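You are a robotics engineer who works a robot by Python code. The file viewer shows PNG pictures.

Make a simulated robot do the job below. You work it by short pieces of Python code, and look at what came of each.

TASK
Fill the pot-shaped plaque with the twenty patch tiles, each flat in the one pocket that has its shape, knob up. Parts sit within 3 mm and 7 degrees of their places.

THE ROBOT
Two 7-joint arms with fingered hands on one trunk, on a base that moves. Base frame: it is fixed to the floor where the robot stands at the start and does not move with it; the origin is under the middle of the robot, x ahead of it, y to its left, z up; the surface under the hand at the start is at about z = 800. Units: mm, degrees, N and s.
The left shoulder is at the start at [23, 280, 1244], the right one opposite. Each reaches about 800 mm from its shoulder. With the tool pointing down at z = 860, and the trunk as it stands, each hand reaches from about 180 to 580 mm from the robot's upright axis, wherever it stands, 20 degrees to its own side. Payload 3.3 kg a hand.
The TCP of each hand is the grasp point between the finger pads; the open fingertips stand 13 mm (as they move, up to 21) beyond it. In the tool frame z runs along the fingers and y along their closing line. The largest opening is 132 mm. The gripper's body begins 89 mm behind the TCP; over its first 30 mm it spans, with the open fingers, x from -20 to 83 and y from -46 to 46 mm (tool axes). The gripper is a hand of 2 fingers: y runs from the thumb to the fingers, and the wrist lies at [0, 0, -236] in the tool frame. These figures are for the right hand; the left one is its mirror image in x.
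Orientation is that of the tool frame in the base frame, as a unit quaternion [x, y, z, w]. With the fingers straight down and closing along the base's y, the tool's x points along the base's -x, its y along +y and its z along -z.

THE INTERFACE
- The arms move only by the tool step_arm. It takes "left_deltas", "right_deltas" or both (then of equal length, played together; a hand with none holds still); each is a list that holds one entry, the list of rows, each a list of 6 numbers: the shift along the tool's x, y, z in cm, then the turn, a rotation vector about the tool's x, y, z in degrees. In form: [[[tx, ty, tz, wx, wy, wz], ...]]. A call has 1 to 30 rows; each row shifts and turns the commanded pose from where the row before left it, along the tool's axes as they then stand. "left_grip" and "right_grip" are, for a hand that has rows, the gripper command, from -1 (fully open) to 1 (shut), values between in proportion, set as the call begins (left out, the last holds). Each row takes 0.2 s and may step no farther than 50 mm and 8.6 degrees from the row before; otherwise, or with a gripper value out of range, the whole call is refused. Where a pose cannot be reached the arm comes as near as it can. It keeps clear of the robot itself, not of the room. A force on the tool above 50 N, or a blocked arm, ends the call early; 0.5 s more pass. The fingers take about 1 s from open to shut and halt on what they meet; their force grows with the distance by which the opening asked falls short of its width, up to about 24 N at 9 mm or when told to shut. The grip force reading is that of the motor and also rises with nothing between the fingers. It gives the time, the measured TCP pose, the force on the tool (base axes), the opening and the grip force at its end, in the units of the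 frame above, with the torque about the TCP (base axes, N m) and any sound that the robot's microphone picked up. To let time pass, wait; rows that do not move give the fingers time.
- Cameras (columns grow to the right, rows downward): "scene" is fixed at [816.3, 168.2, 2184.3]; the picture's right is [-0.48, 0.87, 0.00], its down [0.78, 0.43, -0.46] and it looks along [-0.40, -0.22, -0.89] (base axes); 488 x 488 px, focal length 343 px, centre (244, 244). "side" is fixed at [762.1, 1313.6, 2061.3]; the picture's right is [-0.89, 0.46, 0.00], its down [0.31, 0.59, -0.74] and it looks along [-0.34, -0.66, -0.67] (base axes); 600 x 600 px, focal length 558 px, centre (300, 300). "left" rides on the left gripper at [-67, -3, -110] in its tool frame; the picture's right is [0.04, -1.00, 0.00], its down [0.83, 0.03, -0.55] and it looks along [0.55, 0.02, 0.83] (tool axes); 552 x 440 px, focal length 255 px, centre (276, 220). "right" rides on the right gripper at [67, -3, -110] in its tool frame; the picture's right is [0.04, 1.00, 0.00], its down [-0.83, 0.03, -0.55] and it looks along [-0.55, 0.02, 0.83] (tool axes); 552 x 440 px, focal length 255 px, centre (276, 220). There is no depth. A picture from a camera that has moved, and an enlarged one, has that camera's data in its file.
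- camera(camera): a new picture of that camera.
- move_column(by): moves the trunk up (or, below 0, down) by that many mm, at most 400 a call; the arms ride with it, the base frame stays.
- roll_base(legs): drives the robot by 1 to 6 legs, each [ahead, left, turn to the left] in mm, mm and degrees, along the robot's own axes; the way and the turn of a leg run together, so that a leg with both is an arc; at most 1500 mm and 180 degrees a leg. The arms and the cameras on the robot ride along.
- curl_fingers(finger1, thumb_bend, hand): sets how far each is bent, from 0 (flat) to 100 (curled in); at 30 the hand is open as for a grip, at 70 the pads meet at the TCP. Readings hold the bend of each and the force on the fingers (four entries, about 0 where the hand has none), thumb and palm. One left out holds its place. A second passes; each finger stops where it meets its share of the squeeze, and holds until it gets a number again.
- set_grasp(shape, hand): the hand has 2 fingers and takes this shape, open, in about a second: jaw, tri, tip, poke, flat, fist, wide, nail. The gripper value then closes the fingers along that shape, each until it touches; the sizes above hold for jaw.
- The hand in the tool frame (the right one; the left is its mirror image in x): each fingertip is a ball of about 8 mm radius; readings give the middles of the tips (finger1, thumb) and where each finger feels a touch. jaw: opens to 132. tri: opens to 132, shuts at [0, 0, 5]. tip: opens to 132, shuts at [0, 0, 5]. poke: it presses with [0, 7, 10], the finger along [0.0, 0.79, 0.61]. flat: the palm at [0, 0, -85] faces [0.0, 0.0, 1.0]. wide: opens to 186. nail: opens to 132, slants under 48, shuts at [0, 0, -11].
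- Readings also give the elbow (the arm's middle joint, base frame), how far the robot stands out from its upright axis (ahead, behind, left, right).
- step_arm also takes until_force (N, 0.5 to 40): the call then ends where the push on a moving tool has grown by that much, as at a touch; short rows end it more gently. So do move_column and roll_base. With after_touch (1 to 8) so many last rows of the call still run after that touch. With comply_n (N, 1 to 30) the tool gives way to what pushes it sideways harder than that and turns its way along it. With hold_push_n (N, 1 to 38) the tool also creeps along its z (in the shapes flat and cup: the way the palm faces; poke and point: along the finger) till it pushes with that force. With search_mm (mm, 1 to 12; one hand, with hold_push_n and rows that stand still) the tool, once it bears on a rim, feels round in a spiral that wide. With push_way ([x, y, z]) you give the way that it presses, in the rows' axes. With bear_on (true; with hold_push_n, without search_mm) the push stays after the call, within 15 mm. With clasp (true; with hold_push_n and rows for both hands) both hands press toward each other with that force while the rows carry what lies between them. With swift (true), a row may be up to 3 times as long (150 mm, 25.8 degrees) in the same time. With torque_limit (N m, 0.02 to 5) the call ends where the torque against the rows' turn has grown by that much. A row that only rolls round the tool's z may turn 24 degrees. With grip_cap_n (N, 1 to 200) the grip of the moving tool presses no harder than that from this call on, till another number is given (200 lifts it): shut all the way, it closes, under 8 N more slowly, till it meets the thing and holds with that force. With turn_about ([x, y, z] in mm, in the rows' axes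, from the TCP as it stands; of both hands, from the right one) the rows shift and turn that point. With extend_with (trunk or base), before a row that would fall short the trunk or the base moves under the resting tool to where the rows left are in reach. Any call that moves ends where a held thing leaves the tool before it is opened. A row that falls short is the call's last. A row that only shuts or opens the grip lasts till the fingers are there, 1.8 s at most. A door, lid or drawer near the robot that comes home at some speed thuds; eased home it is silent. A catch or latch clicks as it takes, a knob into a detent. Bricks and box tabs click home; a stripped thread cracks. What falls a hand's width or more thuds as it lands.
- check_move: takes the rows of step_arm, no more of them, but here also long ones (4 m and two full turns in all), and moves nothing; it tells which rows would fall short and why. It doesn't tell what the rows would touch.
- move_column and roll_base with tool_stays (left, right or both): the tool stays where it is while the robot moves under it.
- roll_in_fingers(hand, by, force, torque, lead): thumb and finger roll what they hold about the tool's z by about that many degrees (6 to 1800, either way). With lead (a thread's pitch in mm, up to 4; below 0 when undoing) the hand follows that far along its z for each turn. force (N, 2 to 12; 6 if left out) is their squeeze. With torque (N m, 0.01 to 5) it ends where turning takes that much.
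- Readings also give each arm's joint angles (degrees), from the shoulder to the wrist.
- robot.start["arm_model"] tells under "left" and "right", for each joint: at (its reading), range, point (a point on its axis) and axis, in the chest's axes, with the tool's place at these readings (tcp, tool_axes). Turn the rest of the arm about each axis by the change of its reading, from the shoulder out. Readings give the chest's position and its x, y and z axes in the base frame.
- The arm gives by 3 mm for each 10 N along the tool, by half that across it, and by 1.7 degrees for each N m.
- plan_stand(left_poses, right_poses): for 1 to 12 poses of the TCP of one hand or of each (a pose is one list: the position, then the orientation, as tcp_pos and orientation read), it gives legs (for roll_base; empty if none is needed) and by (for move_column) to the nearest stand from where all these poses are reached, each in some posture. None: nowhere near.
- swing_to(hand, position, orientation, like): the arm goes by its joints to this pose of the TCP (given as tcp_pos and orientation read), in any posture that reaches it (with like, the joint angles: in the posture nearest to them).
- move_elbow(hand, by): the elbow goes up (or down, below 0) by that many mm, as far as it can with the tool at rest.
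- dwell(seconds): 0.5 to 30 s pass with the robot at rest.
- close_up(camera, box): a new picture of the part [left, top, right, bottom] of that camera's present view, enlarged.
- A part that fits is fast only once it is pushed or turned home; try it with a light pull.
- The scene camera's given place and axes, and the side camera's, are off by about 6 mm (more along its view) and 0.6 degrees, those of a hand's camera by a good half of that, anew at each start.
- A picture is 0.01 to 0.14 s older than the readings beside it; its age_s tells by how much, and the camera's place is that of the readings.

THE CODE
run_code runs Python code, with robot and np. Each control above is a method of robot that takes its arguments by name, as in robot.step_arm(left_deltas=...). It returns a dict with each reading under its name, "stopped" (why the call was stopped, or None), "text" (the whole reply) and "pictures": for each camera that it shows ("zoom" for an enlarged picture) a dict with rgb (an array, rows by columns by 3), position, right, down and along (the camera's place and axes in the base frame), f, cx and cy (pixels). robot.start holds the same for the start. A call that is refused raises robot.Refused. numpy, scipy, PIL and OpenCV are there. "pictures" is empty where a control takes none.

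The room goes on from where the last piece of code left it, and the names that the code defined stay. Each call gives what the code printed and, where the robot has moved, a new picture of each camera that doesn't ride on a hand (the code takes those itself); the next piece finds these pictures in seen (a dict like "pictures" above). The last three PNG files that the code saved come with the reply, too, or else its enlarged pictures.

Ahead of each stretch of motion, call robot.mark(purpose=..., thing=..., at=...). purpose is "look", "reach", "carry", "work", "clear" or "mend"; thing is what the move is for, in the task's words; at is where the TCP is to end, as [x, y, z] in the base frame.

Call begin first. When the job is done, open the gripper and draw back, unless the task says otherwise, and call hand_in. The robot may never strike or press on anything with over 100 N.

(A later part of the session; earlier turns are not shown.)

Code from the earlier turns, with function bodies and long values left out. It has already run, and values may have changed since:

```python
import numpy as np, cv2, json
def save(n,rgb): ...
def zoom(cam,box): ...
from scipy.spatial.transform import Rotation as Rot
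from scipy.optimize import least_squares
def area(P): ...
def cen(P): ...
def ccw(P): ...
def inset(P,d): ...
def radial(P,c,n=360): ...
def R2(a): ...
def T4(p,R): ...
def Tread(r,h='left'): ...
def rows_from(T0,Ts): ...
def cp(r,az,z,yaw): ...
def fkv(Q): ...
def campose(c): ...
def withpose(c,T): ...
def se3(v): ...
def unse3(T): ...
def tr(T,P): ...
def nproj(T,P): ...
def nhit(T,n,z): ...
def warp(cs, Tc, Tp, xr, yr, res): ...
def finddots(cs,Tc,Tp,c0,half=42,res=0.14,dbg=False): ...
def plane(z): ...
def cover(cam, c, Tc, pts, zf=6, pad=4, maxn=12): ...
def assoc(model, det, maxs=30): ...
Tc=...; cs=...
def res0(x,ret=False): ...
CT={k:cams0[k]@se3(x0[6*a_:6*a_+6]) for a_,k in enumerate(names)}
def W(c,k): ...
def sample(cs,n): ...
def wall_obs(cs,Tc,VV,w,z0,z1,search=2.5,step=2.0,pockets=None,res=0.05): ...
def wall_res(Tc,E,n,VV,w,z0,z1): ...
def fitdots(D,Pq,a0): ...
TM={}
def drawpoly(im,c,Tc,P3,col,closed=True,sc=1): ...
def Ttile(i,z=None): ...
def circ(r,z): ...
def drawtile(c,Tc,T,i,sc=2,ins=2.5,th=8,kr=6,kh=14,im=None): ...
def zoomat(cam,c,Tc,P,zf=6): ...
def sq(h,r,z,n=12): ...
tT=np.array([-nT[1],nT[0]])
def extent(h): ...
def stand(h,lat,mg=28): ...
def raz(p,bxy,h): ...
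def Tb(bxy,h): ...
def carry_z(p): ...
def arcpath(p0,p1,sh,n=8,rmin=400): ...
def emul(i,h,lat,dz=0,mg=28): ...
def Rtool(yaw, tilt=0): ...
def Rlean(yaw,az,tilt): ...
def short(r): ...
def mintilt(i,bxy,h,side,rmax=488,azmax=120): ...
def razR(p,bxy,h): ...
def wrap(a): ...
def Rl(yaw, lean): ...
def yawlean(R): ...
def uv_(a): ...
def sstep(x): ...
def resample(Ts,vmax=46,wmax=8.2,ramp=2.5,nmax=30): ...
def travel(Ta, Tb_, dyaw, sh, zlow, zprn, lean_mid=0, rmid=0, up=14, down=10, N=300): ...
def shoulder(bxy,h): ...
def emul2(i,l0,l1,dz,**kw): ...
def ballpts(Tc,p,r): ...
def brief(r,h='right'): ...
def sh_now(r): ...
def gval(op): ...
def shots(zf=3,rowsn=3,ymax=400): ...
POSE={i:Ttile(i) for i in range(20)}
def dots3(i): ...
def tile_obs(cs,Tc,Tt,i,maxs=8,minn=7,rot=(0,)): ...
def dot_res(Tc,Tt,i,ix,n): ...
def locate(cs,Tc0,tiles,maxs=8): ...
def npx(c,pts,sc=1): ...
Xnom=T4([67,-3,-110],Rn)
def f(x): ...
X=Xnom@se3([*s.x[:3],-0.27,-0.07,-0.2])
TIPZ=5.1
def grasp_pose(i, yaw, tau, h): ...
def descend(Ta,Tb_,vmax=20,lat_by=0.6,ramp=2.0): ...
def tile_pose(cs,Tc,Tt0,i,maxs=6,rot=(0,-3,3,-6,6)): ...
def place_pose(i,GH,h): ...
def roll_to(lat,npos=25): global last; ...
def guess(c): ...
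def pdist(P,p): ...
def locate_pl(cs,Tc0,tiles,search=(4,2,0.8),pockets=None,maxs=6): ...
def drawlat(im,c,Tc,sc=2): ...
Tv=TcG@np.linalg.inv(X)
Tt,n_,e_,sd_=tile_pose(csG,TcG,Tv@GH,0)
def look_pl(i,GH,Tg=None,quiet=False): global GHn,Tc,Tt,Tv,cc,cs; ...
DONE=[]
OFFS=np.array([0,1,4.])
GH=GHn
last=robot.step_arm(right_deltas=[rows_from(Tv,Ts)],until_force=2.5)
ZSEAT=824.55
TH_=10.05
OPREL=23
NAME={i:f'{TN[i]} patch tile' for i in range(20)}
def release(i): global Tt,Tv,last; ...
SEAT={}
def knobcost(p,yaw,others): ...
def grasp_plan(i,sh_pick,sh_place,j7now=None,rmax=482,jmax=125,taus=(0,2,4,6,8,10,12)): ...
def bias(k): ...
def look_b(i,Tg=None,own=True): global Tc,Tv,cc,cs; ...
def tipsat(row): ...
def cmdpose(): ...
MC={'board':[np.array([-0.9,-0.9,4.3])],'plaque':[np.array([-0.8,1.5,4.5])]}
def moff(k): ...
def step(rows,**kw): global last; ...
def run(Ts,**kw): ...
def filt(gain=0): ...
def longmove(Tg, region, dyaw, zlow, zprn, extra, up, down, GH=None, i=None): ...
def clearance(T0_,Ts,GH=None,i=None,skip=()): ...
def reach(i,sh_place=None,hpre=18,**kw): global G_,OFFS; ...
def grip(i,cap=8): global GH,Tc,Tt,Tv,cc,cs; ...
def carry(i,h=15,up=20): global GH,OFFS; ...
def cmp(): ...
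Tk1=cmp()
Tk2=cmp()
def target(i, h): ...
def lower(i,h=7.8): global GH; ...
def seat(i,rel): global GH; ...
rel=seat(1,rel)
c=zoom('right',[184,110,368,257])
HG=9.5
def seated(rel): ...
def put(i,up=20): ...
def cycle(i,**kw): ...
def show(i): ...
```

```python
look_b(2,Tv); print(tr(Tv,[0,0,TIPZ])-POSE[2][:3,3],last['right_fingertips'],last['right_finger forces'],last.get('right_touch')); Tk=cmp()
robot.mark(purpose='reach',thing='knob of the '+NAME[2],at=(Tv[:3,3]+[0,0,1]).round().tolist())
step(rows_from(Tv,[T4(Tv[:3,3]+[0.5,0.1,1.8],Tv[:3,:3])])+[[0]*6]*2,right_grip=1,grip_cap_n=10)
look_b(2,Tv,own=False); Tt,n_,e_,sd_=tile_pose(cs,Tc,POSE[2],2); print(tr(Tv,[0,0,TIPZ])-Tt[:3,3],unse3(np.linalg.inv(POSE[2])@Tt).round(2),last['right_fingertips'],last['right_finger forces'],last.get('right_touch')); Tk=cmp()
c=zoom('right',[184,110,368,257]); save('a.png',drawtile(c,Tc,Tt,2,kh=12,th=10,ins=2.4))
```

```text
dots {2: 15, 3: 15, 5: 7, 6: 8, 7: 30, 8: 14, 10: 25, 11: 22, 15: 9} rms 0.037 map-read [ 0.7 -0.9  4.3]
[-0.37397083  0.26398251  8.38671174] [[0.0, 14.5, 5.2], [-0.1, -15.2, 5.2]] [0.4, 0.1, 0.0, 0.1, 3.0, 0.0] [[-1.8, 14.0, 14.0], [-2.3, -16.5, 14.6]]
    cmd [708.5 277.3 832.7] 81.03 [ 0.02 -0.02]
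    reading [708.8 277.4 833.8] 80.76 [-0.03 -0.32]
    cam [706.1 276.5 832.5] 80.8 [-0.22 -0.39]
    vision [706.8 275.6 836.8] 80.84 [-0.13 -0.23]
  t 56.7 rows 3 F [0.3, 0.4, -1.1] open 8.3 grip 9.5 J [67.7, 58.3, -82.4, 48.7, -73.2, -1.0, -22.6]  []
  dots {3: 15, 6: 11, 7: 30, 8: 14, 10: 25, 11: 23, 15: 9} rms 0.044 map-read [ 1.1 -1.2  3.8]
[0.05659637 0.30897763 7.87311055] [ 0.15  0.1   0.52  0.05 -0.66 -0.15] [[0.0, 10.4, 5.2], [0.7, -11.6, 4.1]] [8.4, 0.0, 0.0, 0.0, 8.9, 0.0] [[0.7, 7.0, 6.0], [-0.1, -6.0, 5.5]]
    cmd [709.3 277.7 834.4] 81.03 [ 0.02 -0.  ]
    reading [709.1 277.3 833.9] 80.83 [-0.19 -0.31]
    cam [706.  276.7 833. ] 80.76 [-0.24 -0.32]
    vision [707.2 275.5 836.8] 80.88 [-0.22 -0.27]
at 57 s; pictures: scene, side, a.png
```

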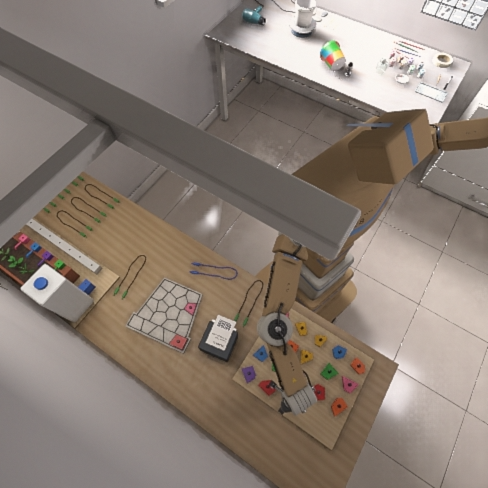

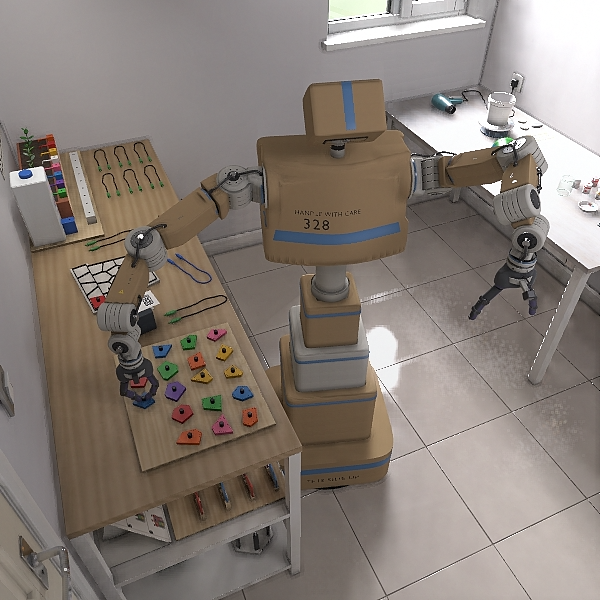

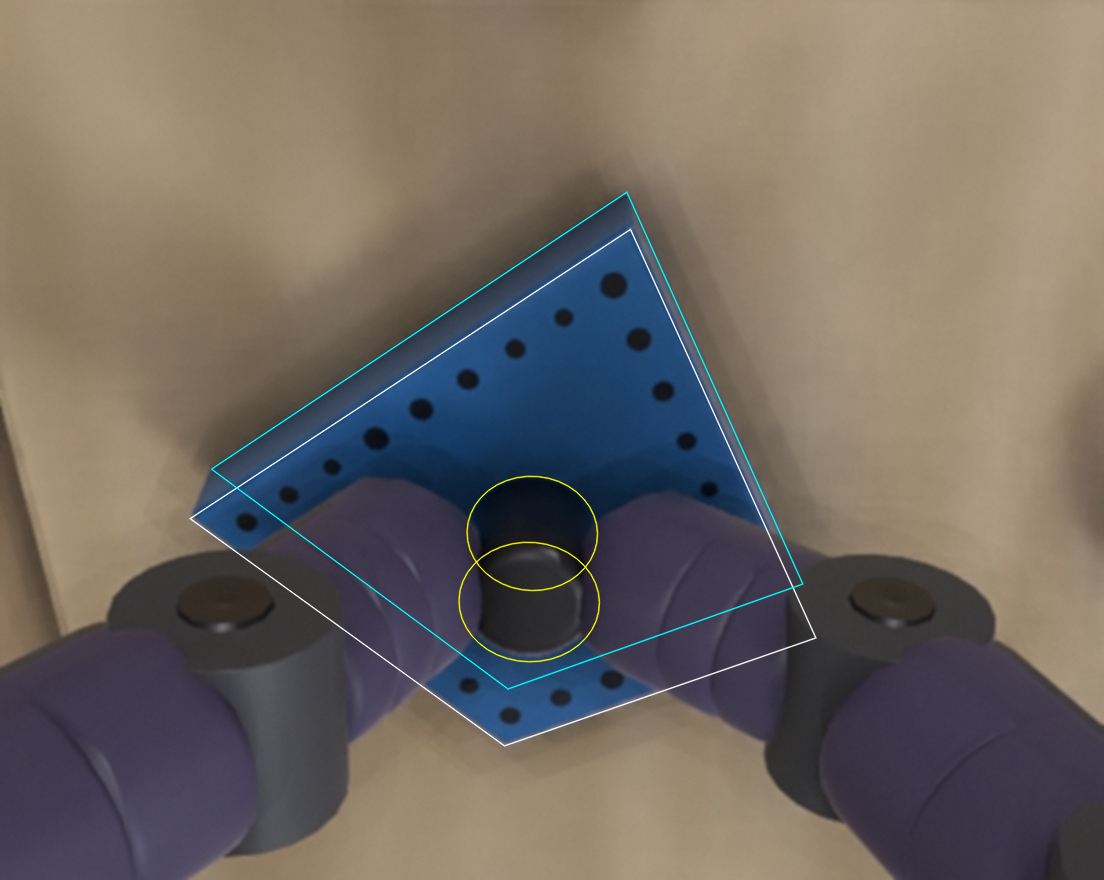

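```python
def flatfit(cs,Tc,i,T0_):
    o=tile_obs(cs,Tc,T0_,i,3,rot=(0,-2,2))
    if o is None: return None
    mk=lambda x:T4([TM[i]['c'][0]+x[0],TM[i]['c'][1]+x[1],ZSEAT],Rot.from_euler('z',x[2],degrees=True).as_matrix())
    s=least_squares(lambda x:dot_res(Tc,mk(x),i,*o),np.zeros(3)); return mk(s.x),s.x,len(o[0]),np.sqrt(np.mean(s.fun**2))
def scene_check():
    cs_=[zoom('scene',[124,273,205,354])]
    for k in DONE:
        r=flatfit(cs_,CT['scene'],k,POSE[k]); print('  scene',k,None if r is None else (r[1].round(2),r[2],round(r[3],3)),'hand',np.r_[POSE[k][:2,3]-TM[k]['c'],np.degrees(np.arctan2(POSE[k][1,0],POSE[k][0,0]))].round(2))
    return cs_
def release(i):
    global last,Tv,Tt
    robot.mark(purpose='clear',thing=NAME[i],at=Tv[:3,3].round().tolist())
    last=robot.step_arm(right_deltas=[[[0]*6]],right_grip=gval(OPREL)); print('  released, open',last['right_opening'],last['right_finger forces'])
    rel=look_pl(i,GHn,Tv)
    if abs(rel[2])<1.1 and np.hypot(rel[3],rel[4])<1.5:
        r=flatfit(cs,Tc,i,Tt); print('  seat',r[1].round(2),r[2],round(r[3],3)); POSE[i]=r[0]; DONE.append(i); SEAT[i]=rel; return True
    return False
def grip(i,cap=10):
    global GH,Tt,Tv,Tc,cc,cs
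    yaw,tau=G_[:2]; Tg=T4(grasp_pose(i,yaw,tau,10.9)[:3,3],Tv[:3,:3])
    robot.mark(purpose='reach',thing='knob of the '+NAME[i],at=grasp_pose(i,yaw,tau,HG)[:3,3].round().tolist())
    run(descend(Tv,Tg,vmax=6,ramp=1.5)); look_b(i,Tg); e=tr(Tv,[0,0,TIPZ])-POSE[i][:3,3]; fz=last['right_ft_force'][2]; print('  tips over tile',e.round(2))
    d=np.array([0,0,HG])-e
    if e[2]<8.8 and fz>1.2: d[2]+=0.3*fz
    step(rows_from(Tv,[T4(Tv[:3,3]+d,Tv[:3,:3])])+[[0]*6]*2,right_grip=1,grip_cap_n=cap); assert 4<last['right_opening']<12 and last['right_grasp_force']>2.5
    cc,cs=shots(); Tc,ob,s=locate(cs,T4(Tv[:3,3]+d,Tv[:3,:3])@X,[i]); Tv=Tc@np.linalg.inv(X); GH=np.linalg.inv(Tv)@POSE[i]
    print('  held: knob in tool',tr(GH,[0,0,HG]).round(2),len(ob[i][0]),last['right_finger forces'])
scene_check()
r_=flatfit([zoom('scene',[124,273,205,354])],CT['scene'],1,POSE[1]); POSE[1]=r_[0]
GH=np.linalg.inv(Tv)@Tt
put(2); show(2)
```

```text
scene 0 (array([-0.48, -0.4 ,  0.02]), 27, np.float64(0.038)) hand [-0.5  -0.35 -0.  ]
  scene 1 (array([ 0.73,  0.87, -0.01]), 24, np.float64(0.045)) hand [ 0.54  0.67 -0.07]
  clearance (25.8, 59.4)
  t 62.6 rows 28 F [0.6, -0.6, 0.3] open 7.2 grip 9.7 J [92.5, 120.4, -130.3, 58.4, -55.9, 18.6, 124.9]  []
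  walls 675 dots 31 med 0.31 sd 0.04 | held dots 17 rms 0.041 slip [ 0.16 -0.25 -0.2  -0.25 -0.12 -0.43] | rel seat [-1.21 -0.82 13.7  -0.24  0.18 -0.02] | map-read [-0.9  1.9  4. ]
  arrival error [-1.3  -0.57 -1.1 ]
  t 63.5 rows 3 F [0.4, -0.2, -0.1] open 7.2 grip 10.8 J [94.1, 120.3, -131.9, 57.8, -55.1, 18.3, 125.3]  []
  walls 634 dots 31 med 0.31 sd 0.04 | held dots 17 rms 0.043 slip [ 0.01  0.02  0.05  0.01 -0.08  0.01] | rel seat [ 0.64  0.87  8.18 -0.06 -0.33 -0.46] | map-read [-0.4  1.4  3.7]
  cmd [ 1.24  0.86 -5.9 ] exec err [0.5  0.77 0.33]
  t 65.6 rows 9 F [-1.2, -0.4, 0.3] open 7.1 grip 10.2 J [96.2, 119.5, -134.8, 56.2, -54.1, 18.8, 124.7] stopped in row 8 (right hand): the force on the tool changed by as muc []
  walls 660 dots 31 med 0.30 sd 0.03 | held dots 17 rms 0.040 slip [ 0.1  -0.11 -0.08  0.04  0.53 -0.01] | rel seat [ 0.71  0.34  0.56 -0.06  0.3   0.03] | map-read [-0.   1.4  4.7]
  released, open 22.9 [0.0, 0.0, 0.0, 0.0, 0.0, 0.0]
  walls 679 dots 30 med 0.30 sd 0.04 | held dots 17 rms 0.034 slip [-0.24  0.05 -0.24  0.08 -0.58  0.07] | rel seat [ 0.61  0.46  0.3   0.02 -0.3   0.09] | map-read [-0.   1.3  4.7]
  seat [0.55 0.31 0.04] 17 0.042
at 67 s; pictures: scene, side, a.png
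```

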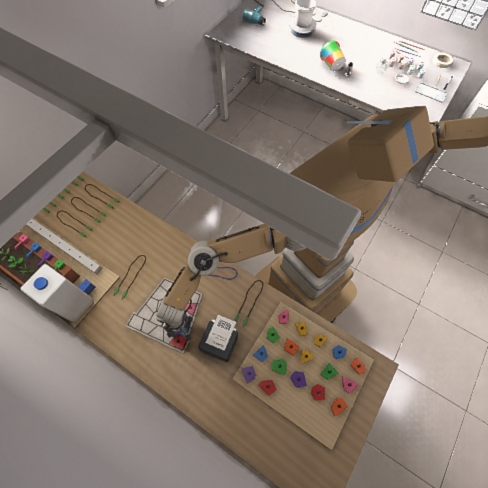

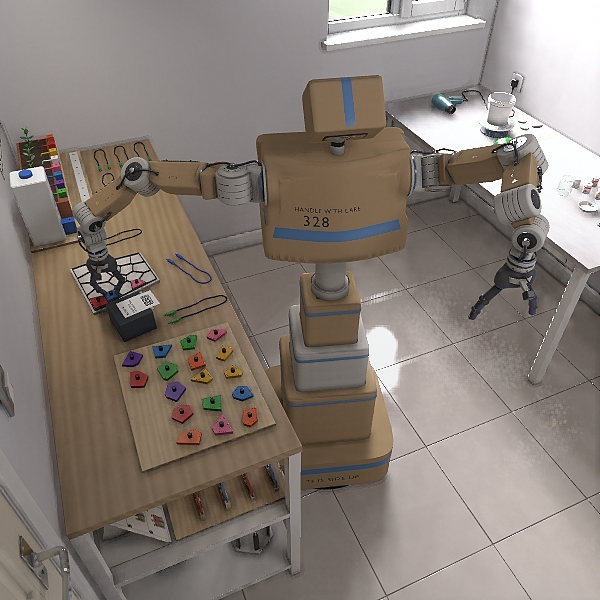

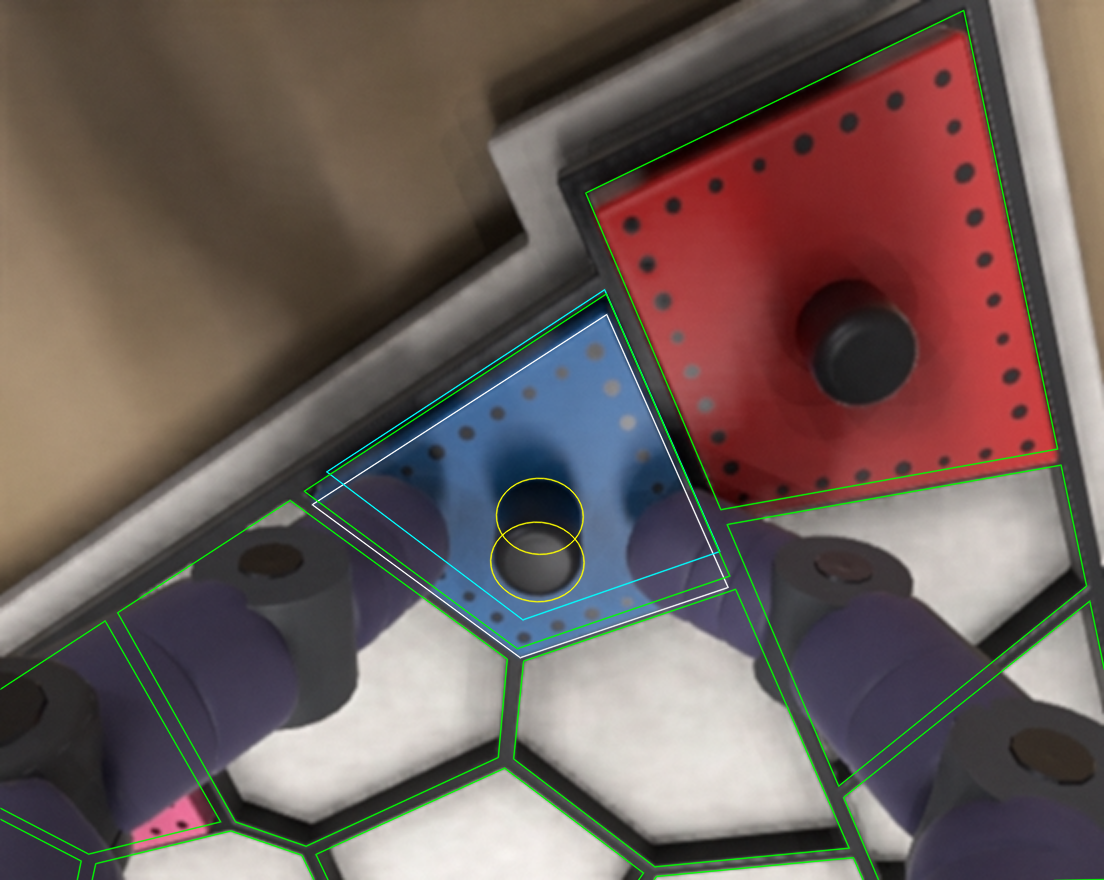

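```python
cycle(16); cycle(8); show(8)
```

```text
tile 16 blue plan [-12.   0.  48. 122. -40.]
  clearance (24.1, 23.7)
  t 71.7 rows 20 F [0.2, -0.3, -0.1] open 25.6 grip 0.2 J [79.3, 41.1, -103.8, 94.2, -69.2, -10.2, 133.1]  []
  dots {6: 28, 7: 29, 9: 19, 11: 30, 12: 8, 13: 18, 14: 8, 15: 28, 16: 23, 17: 22, 18: 14} rms 0.034 map-read [ 2.2 -2.7  3.3]
  arrival error [ 3.03 -1.02 -1.97] [-0.09 -0.05 -0.01]
  t 72.6 rows 3 F [0.6, 0.0, 0.4] open 25.6 grip 0.0 J [78.5, 40.3, -103.9, 93.4, -68.7, -10.6, 133.1]  []
  dots {6: 28, 7: 29, 9: 17, 10: 7, 11: 30, 12: 7, 13: 18, 14: 7, 15: 28, 16: 22, 17: 18, 18: 12} rms 0.048 map-read [ 1.2 -2.9  4.7]
  tips over tile [-0.42  0.06 10.42]
  t 74.2 rows 3 F [-0.5, -0.1, -1.6] open 8.9 grip 10.2 J [78.5, 40.3, -103.9, 93.5, -68.6, -10.7, 133.1]  []
  held: knob in tool [-0.27 -0.2   4.6 ] 18 [8.9, 0.0, 0.0, 0.0, 8.9, 0.0]
  clearance (24.5, 22.3)
  t 79.6 rows 22 F [-0.6, -0.3, 0.1] open 9.0 grip 9.7 J [82.7, 136.8, -131.6, 74.2, -45.4, 17.5, -23.8]  []
  walls 703 dots 52 med 0.61 sd 0.07 | held dots 18 rms 0.032 slip [ 0.26  0.1  -0.04  0.17  0.14  0.4 ] | rel seat [ 1.62  4.1  14.1  -0.01  0.31  0.4 ] | map-read [0.6 1.7 4.2]
  arrival error [ 1.41  4.05 -0.85]
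  t 80.8 rows 4 F [0.1, -0.5, -1.1] open 9.0 grip 9.8 J [84.1, 136.6, -133.4, 72.3, -44.9, 18.0, -24.3]  []
  walls 699 dots 61 med 0.61 sd 0.05 | held dots 18 rms 0.033 slip [-0.01 -0.01  0.01 -0.01  0.01  0.01] | rel seat [-0.92 -0.8   7.51  0.01  0.42 -0.14] | map-read [1.2 2.6 4.2]
  cmd [-1.57 -4.09 -6.3 ] exec err [-0.95 -0.8  -0.31]
  t 83.5 rows 9 F [-0.6, 0.7, 1.5] open 9.1 grip 9.9 J [85.9, 135.7, -135.2, 70.4, -44.4, 18.2, -24.6] stopped in row 9 (right hand): the force on the tool changed by as muc []
  walls 674 dots 62 med 0.66 sd 0.04 | held dots 18 rms 0.036 slip [-0.27  0.28  0.35  0.04 -0.43  0.13] | rel seat [ 0.43 -0.44  0.04  0.06 -0.02 -0.  ] | map-read [-0.7  3.1  4.1]
  released, open 25.4 [0.1, 0.0, 0.0, 0.0, 0.1, 0.1]
  walls 672 dots 62 med 0.64 sd 0.04 | held dots 20 rms 0.020 slip [-0.62 -0.03  0.26  0.1   0.02 -0.01] | rel seat [ 0.44 -0.38 -0.04  0.15 -0.02  0.01] | map-read [1.3 2.5 4.6]
  seat [ 0.43 -0.39  0.  ] 20 0.023
tile 8 green plan [ 150.    0. -192.  -80.   47.]
  clearance (23.9, 42.8)
  t 88.6 rows 18 F [0.0, -0.5, -0.8] open 28.1 grip 0.1 J [52.1, 80.5, -75.6, 99.9, -67.3, -9.9, -64.5]  []
  dots {3: 16, 5: 9, 6: 26, 7: 13, 8: 25, 9: 30, 10: 15, 12: 25, 13: 28, 14: 19, 17: 21, 18: 17, 19: 15} rms 0.041 map-read [-0.4 -0.1  2.4]
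  arrival error [-2.72  0.19 -0.63] [ 0.   -0.02  0.07]
  t 89.6 rows 3 F [0.1, -0.4, -0.6] open 28.1 grip 0.1 J [51.4, 79.8, -75.9, 98.1, -66.2, -9.8, -65.7]  []
  dots {3: 17, 5: 8, 6: 26, 7: 11, 8: 24, 9: 30, 10: 16, 12: 25, 13: 28, 14: 19, 17: 21, 18: 15, 19: 16} rms 0.050 map-read [1.  0.2 3.8]
  tips over tile [ 0.61  0.35 10.91]
  t 90.7 rows 3 F [-0.1, 0.1, 0.2] open 10.1 grip 3.2 J [51.2, 79.7, -76.0, 98.1, -65.8, -10.0, -65.7]  []
  held: knob in tool [-0.06  0.17  4.91] 24 [1.1, 0.1, 0.0, 0.0, 1.0, 0.0]
  clearance (24.5, 43.5)
  t 96.5 rows 27 F [0.1, 0.1, -0.3] open 9.2 grip 10.1 J [89.0, 131.2, -125.1, 71.0, -55.6, 12.2, 54.3]  []
  walls 686 dots 80 med 0.30 sd 0.04 | held dots 24 rms 0.026 slip [-0.14 -0.35  0.43 -1.1   1.01 -1.59] | rel seat [ 0.54  1.68 16.29 -1.02  1.2  -1.48] | map-read [-0.7  2.2  4.6]
  arrival error [0.73 2.   0.85]
  t 97.5 rows 4 F [0.6, 0.5, -0.3] open 9.2 grip 10.3 J [90.5, 131.3, -127.3, 69.9, -53.8, 12.3, 52.3]  []
  walls 645 dots 79 med 0.32 sd 0.04 | held dots 24 rms 0.025 slip [ 0.   -0.01 -0.01 -0.02  0.01 -0.01] | rel seat [ 0.19 -0.55  7.66 -0.73  0.61 -0.1 ] | map-read [-1.   1.5  4. ]
  cmd [-0.52 -1.66 -8.49] exec err [ 0.01 -0.64 -0.13]
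  t 99.6 rows 9 F [-0.8, 0.1, 2.0] open 9.1 grip 10.3 J [92.2, 130.7, -129.3, 68.5, -53.0, 12.2, 52.0] stopped in row 8 (right hand): the force on the tool changed by as muc []
  walls 668 dots 76 med 0.34 sd 0.04 | held dots 24 rms 0.024 slip [-0.03  0.11  0.3   0.74 -0.48  0.08] | rel seat [ 0.62  0.16  0.04 -0.02  0.09 -0.03] | map-read [-0.6  1.4  4. ]
  released, open 24.6 [0.1, 0.0, 0.0, 0.0, 0.0, 0.0]
  walls 685 dots 74 med 0.35 sd 0.03 | held dots 24 rms 0.026 slip [-0.09  0.07  0.43  0.04 -0.05 -0.05] | rel seat [ 0.51  0.04  0.04 -0.02  0.07 -0.1 ] | map-read [-0.6  1.4  4. ]
  seat [ 0.53  0.03 -0.08] 24 0.028
at 101 s; pictures: scene, side, a.png
```

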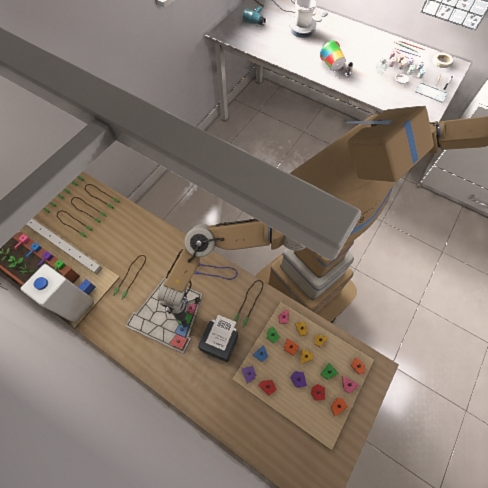

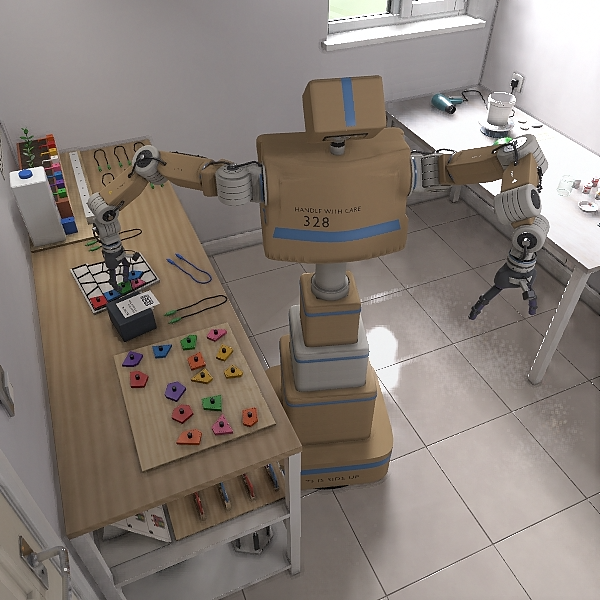

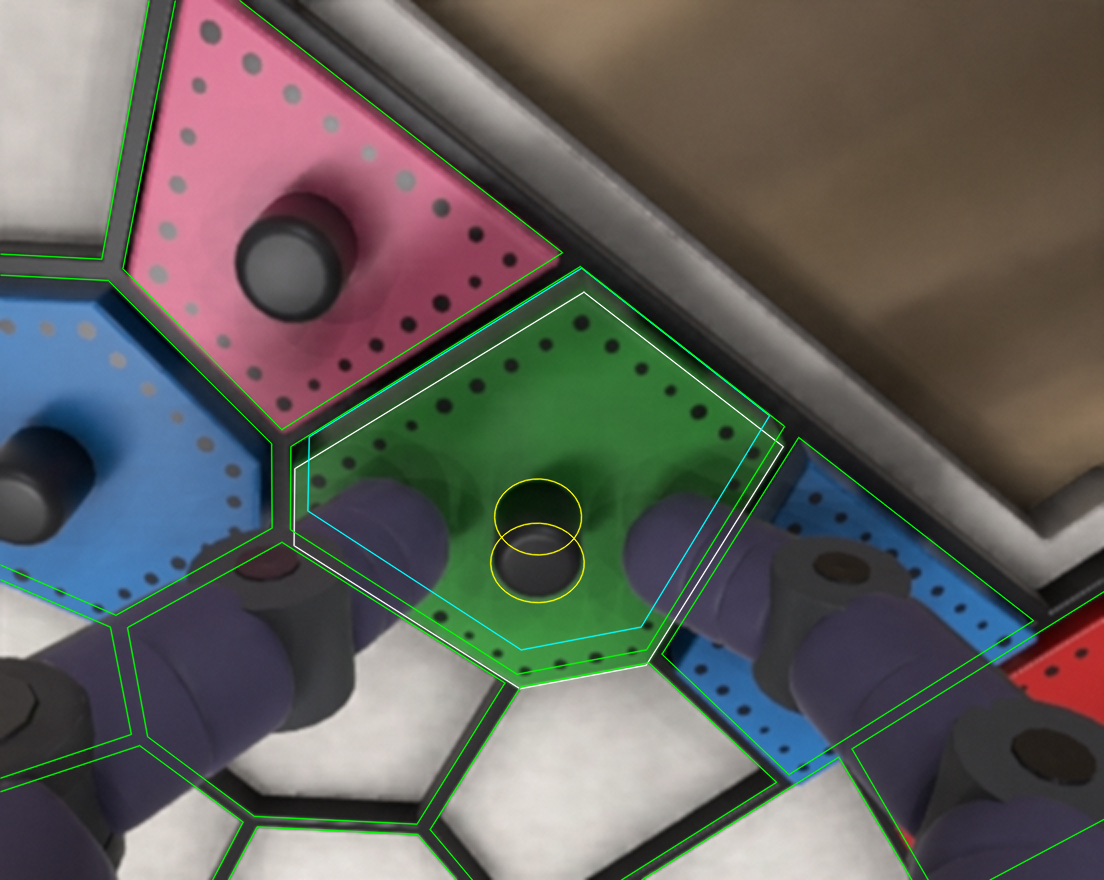

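```python
def carry(i,h=15,up=20):
    global OFFS,GH
    Tg=place_pose(i,GH,h); sh=sh_now(last); d1=Tg[:2,3]-sh
    extra=[T4(place_pose(i,GH,-2)[:3,3]+3*np.r_[d1/np.hypot(*d1),0],Tg[:3,:3])]
    Ts0,Ts,o=longmove(Tg,'plaque',G_[2],882,930,extra,up=up,down=12)
    cl=clearance(Ts0,Ts,GH,i); print('  clearance',cl); assert cl[0]>12 and cl[1]>2
    robot.mark(purpose='carry',thing=NAME[i]+' to its pocket in the plaque',at=place_pose(i,GH,0)[:3,3].round().tolist())
    rows=rows_from(Ts0,Ts)
    if min(last['right_finger forces'][0],last['right_finger forces'][4])<2.5 and len(rows)<30: rows=[[0]*6]+rows
    step(rows); assert last['stopped'] is None and last['right_opening']>3.5
    OFFS=np.array([0,2,4.3]); rel=look_pl(i,GH); e=Tv[:3,3]-Tg[:3,3]; MC['plaque'].append(e+o); print('  arrival error',e.round(2)); GH=GHn; return rel
cycle(6); cycle(5); show(5)
```

```text
tile 6 red plan [ 39.   0. -10.  50. -28.]
  clearance (23.8, 1000000000.0)
  t 105.8 rows 19 F [0.5, 0.7, -0.1] open 27.0 grip 0.0 J [73.6, 47.8, -90.0, 57.4, -73.3, -2.7, 39.1]  []
  dots {5: 13, 6: 24, 7: 31, 10: 30, 11: 28} rms 0.034 map-read [ 0.6 -1.7  3.4]
  arrival error [ 0.3  -1.43  0.1 ] [-0.01  0.27  0.08]
  t 106.9 rows 3 F [-0.3, 1.0, -0.1] open 27.0 grip 0.0 J [72.9, 47.0, -90.2, 56.2, -72.5, -2.6, 38.7]  []
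  dots {5: 13, 6: 24, 7: 32, 10: 29, 11: 28} rms 0.027 map-read [ 1.8 -2.7  3.3]
  tips over tile [-0.87 -0.54 11.76]
  t 107.9 rows 3 F [0.5, 1.0, 0.3] open 5.6 grip 8.5 J [72.8, 46.5, -90.3, 55.2, -72.2, -2.4, 38.3]  []
  held: knob in tool [ 0.37 -0.26  5.27] 21 [2.0, 0.0, 0.0, 0.0, 1.8, 0.0]
  clearance (24.2, 22.2)
  t 113.1 rows 21 F [-0.3, 0.1, -0.5] open 7.2 grip 9.9 J [92.2, 126.0, -134.9, 51.1, -53.3, 24.5, -26.3]  []
  walls 587 dots 114 med 0.55 sd 0.04 | held dots 22 rms 0.049 slip [ 0.3   0.14  0.69 -0.37 -0.21 -2.19] | rel seat [ 1.76  0.74 15.96 -0.5   0.05 -1.9 ] | map-read [0.9 2.3 4.2]
  arrival error [1.53 0.64 0.27]
  t 114.3 rows 4 F [0.2, -0.4, -0.7] open 7.2 grip 10.0 J [93.8, 126.1, -137.0, 50.9, -52.0, 24.4, -27.7]  []
  walls 540 dots 120 med 0.57 sd 0.04 | held dots 22 rms 0.049 slip [ 0.    0.   -0.01  0.   -0.01 -0.01] | rel seat [-0.23  1.6   7.33 -0.3  -0.13 -0.2 ] | map-read [0.3 2.9 3.2]
  cmd [-1.76 -0.65 -8.16] exec err [-0.28  1.46 -0.46]
  t 116.5 rows 9 F [2.3, 1.1, 1.2] open 7.3 grip 10.4 J [96.0, 125.6, -139.8, 48.8, -51.0, 25.2, -28.1] stopped in row 8 (right hand): the force on the tool changed by as muc []
  walls 559 dots 116 med 0.65 sd 0.04 | held dots 22 rms 0.037 slip [0.17 0.19 0.24 0.43 0.09 0.14] | rel seat [-0.74 -0.34  0.22  0.11 -0.07 -0.05] | map-read [0.1 2.3 2.9]
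  released, open 23.3 [0.0, 0.0, 0.0, 0.0, 0.2, 0.0]
  walls 566 dots 122 med 0.61 sd 0.04 | held dots 22 rms 0.049 slip [ 1.16  0.58  0.16 -0.08 -0.06 -0.14] | rel seat [-0.33 -0.5   0.05  0.   -0.08 -0.22] | map-read [2.2 2.9 4.8]
  seat [-0.31 -0.48 -0.21] 22 0.052
tile 5 orange plan [ 87.   8. -55.   6. -30.]
  clearance (57.7, 43.0)
  t 123.1 rows 22 F [0.1, 0.4, 0.5] open 25.4 grip 0.0 J [76.3, 35.3, -96.4, 36.7, -64.1, 6.7, -14.8]  []
  dots {5: 22, 10: 29, 11: 15, 15: 14} rms 0.036 map-read [ 0.9 -2.4  3.4]
  arrival error [ 0.81 -1.7  -0.42] [-0.12  0.19 -0.14]
  t 124.1 rows 3 F [0.7, -0.2, -0.7] open 25.4 grip 0.0 J [75.5, 34.4, -96.7, 35.4, -63.3, 7.0, -14.9]  []
  dots {5: 20, 10: 29, 11: 13, 15: 13} rms 0.028 map-read [ 0.6 -2.8  4.2]
  tips over tile [-1.61 -0.7  10.96]
  t 125.2 rows 3 F [-0.4, 0.4, 0.5] open 5.7 grip 9.5 J [75.6, 32.8, -97.9, 32.0, -63.0, 8.9, -16.1]  []
  held: knob in tool [1.13 0.78 5.54] 20 [2.1, 0.1, 0.0, 0.0, 2.1, 0.0]
  clearance (66.8, 38.5)
  t 130.9 rows 23 F [-0.1, -0.3, -0.7] open 7.9 grip 9.7 J [93.3, 124.7, -136.0, 49.2, -45.5, 29.4, -26.2]  []
  walls 329 dots 125 med 0.55 sd 0.05 | held dots 20 rms 0.018 slip [ 0.36 -0.43  1.15 -0.33 -0.44 -0.36] | rel seat [-0.84  0.27 16.03 -0.27 -0.37 -0.16] | map-read [0.1 2.2 4.5]
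  arrival error [-1.18  0.69 -0.12]
  t 132.0 rows 4 F [0.5, 0.1, 0.2] open 7.9 grip 9.9 J [96.2, 123.4, -139.8, 46.1, -44.4, 30.7, -26.4]  []
  walls 307 dots 125 med 0.55 sd 0.05 | held dots 20 rms 0.018 slip [-0.   -0.    0.   -0.01  0.   -0.  ] | rel seat [ 1.66 -0.27  7.81 -0.27 -0.36 -0.15] | map-read [0.9 2.5 4.6]
  cmd [ 0.77 -0.23 -8.23] exec err [ 1.73 -0.32  0.  ]
  t 134.2 rows 9 F [-0.1, 0.6, -0.1] open 8.0 grip 9.4 J [98.4, 123.2, -142.1, 44.9, -43.7, 30.7, -26.4] stopped in row 8 (right hand): the force on the tool changed by as muc []
  walls 297 dots 127 med 0.56 sd 0.04 | held dots 20 rms 0.019 slip [-0.07  0.04  0.05  0.17  0.27  0.05] | rel seat [ 0.51 -0.07  0.08 -0.09 -0.09 -0.11] | map-read [0.1 2.3 4.3]
  released, open 26.1 [0.0, 0.0, 0.0, 0.0, 0.4, 0.0]
  walls 295 dots 129 med 0.56 sd 0.04 | held dots 22 rms 0.060 slip [ 0.08 -0.68  0.22  0.24  0.04 -0.09] | rel seat [ 0.38 -0.03 -0.02  0.13 -0.07 -0.21] | map-read [0.7 2.3 4.4]
  seat [ 0.36 -0.04 -0.25] 22 0.063
at 135 s; pictures: scene, side, a.png
```

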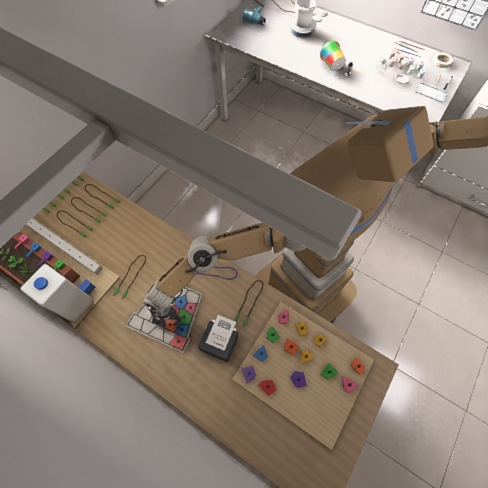

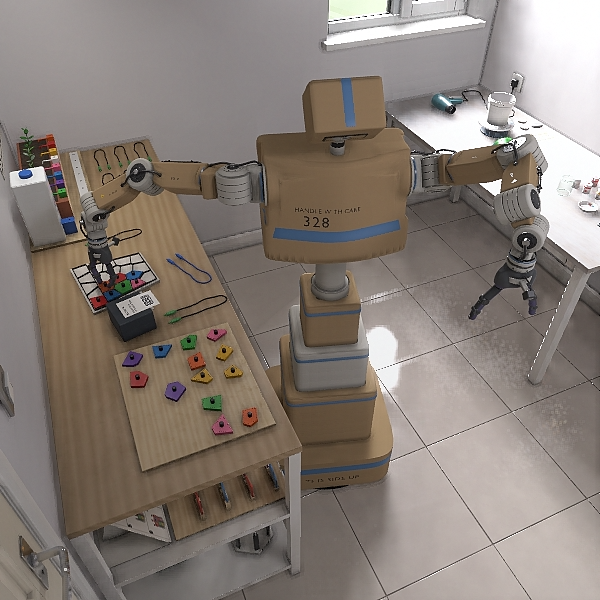

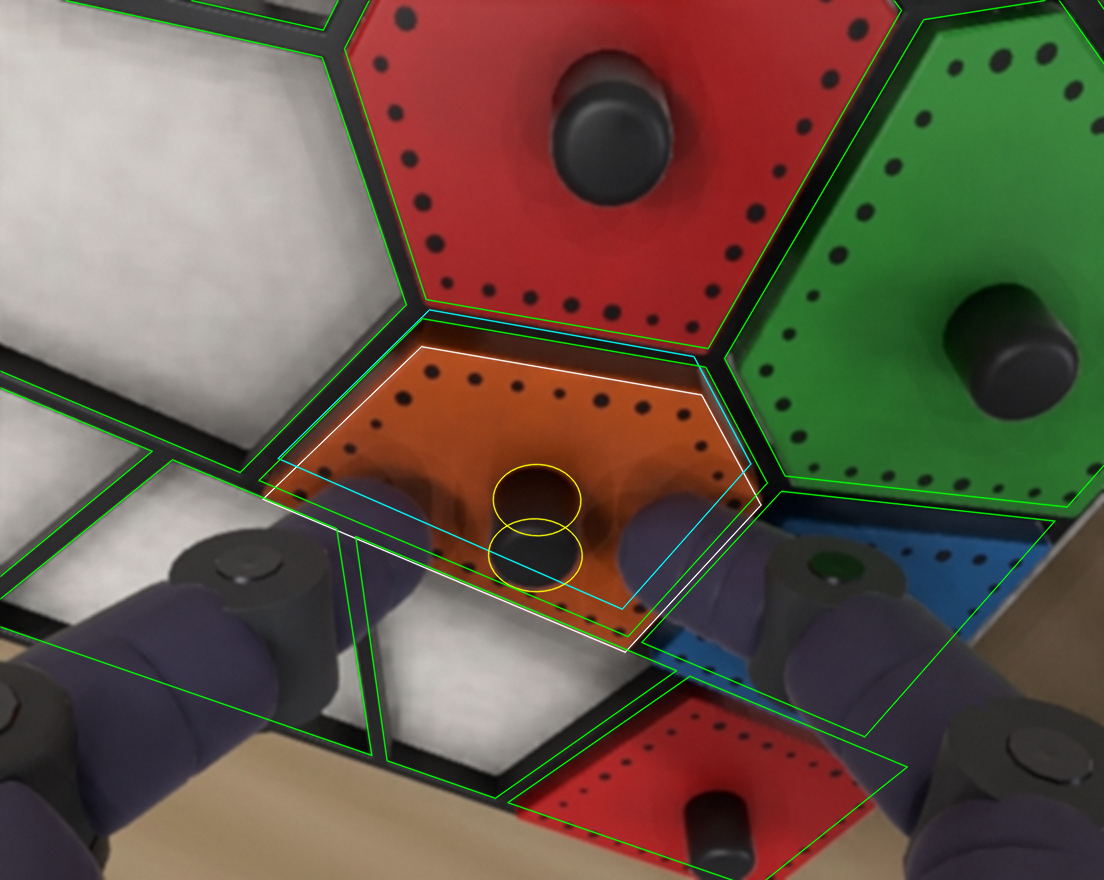

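```python
cycle(15); show(15)
sh=sh_now(last); bnow=np.array(last['robot x, y, heading'][:2]); latnow=bnow@tT; print(latnow)
shl=lambda l: sh+tT*(l-latnow)
for l3 in (25,10,-5):
    print(l3,'10:',np.round(grasp_plan(10,sh,shl(l3))),'11:',np.round(grasp_plan(11,shl(l3),shl(-140))),[(i,grasp_plan(i,shl(l3),shl(l3))[1]) for i in (3,4,7,12,14,17)])
for l4 in (-125,-140,-155):
    print(l4,[(i,grasp_plan(i,shl(l4),shl(l4))[1],np.round(np.hypot(*(TM[i]['src']-shl(l4))))) for i in (9,13,18,19,14)])
```

```text
tile 15 orange plan [ 111.    0.    4.    2. -121.]
  clearance (55.2, 35.6)
  t 140.6 rows 23 F [0.2, -0.1, -0.6] open 25.8 grip 0.2 J [81.0, 25.9, -104.5, 64.7, -69.5, -0.2, -2.6]  []
  dots {10: 30, 15: 21} rms 0.019 map-read [ 1.6 -2.8  4.4]
  arrival error [ 0.42  0.14 -1.  ] [ 0.08  0.18 -0.3 ]
  t 142.3 rows 3 F [0.0, 0.0, -0.6] open 25.8 grip 0.0 J [80.3, 26.0, -104.6, 64.6, -68.8, -0.6, -2.6]  []
  dots {10: 30, 15: 21} rms 0.022 map-read [ 1.4 -3.   4. ]
  tips over tile [ 0.75 -1.79 11.39]
  t 143.3 rows 3 F [0.2, -0.8, -0.1] open 5.9 grip 9.5 J [80.2, 25.4, -104.8, 63.2, -68.6, -0.2, -3.2]  []
  held: knob in tool [0.35 0.56 5.74] 17 [2.0, 0.0, 0.1, 0.1, 2.0, 0.1]
  clearance (23.7, 20.1)
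  t 149.5 rows 26 F [0.9, -0.8, -0.8] open 8.5 grip 9.1 J [91.7, 133.3, -132.8, 50.7, -54.5, 24.1, -120.4]  []
  walls 447 dots 132 med 0.60 sd 0.05 | held dots 20 rms 0.034 slip [ 0.73  0.21  1.22  0.37 -0.95 -4.15] | rel seat [ 1.45  2.23 16.3   0.09 -0.79 -4.09] | map-read [0.1 2.8 4.8]
  arrival error [0.76 2.09 0.07]
  t 150.6 rows 4 F [0.5, -0.2, 0.0] open 8.5 grip 10.4 J [96.6, 132.4, -135.6, 45.2, -55.3, 24.2, -127.7]  []
  walls 429 dots 133 med 0.63 sd 0.05 | held dots 20 rms 0.034 slip [ 0.01 -0.01 -0.01  0.02 -0.03 -0.05] | rel seat [ 0.58 -0.52  8.35  0.33 -0.96 -0.18] | map-read [0.3 3.1 3.7]
  cmd [-1.61 -2.26 -8.5 ] exec err [ 0.67 -0.55  0.56]
  t 152.6 rows 9 F [-0.1, -0.4, 1.2] open 8.5 grip 10.0 J [98.7, 131.9, -138.0, 43.6, -54.3, 24.5, -127.8] stopped in row 7 (right hand): the force on the tool changed by as muc []
  walls 406 dots 131 med 0.61 sd 0.05 | held dots 20 rms 0.042 slip [-0.09  0.    0.35 -0.31  0.88  0.17] | rel seat [-0.55 -0.23  0.06 -0.05 -0.04 -0.03] | map-read [0.5 2.2 4. ]
  released, open 26.4 [0.1, 0.1, 0.0, 0.0, 0.0, 0.0]
  walls 387 dots 128 med 0.59 sd 0.05 | held dots 21 rms 0.072 slip [-0.33  0.2   0.2   0.28  0.17  0.06] | rel seat [-0.7  -0.01 -0.26  0.25  0.12  0.02] | map-read [0.4 2.3 4. ]
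  seat [-0.62 -0.12  0.04] 21 0.074
142.9333792357426
25 10: [ 150.    2. -177.  -47.   46.] 11: [  36.    4.  108.   71. -118.] [(3, 0), (4, 0), (7, 0), (12, 0), (14, 0), (17, 0)]
10 10: [ 150.    2. -177.  -47.   48.] 11: [  33.    8.  108.   75. -116.] [(3, -2), (4, 0), (7, 2), (12, 0), (14, 0), (17, 0)]
-5 10: [ 153.    0. -177.  -49.   47.] 11: [  33.   12.  108.   77. -116.] [(3, -4), (4, 0), (7, 4), (12, 0), (14, 0), (17, 0)]
-125 [(9, 0, np.float64(461.0)), (13, 2, np.float64(484.0)), (18, 0, np.float64(453.0)), (19, 0, np.float64(375.0)), (14, 0, np.float64(411.0))]
-140 [(9, 0, np.float64(473.0)), (13, 4, np.float64(498.0)), (18, 0, np.float64(468.0)), (19, 0, np.float64(389.0)), (14, 0, np.float64(424.0))]
-155 [(9, 2, np.float64(485.0)), (13, 8, np.float64(511.0)), (18, 2, np.float64(482.0)), (19, 0, np.float64(403.0)), (14, 0, np.float64(438.0))]
at 154 s; pictures: scene, side, a.png
```

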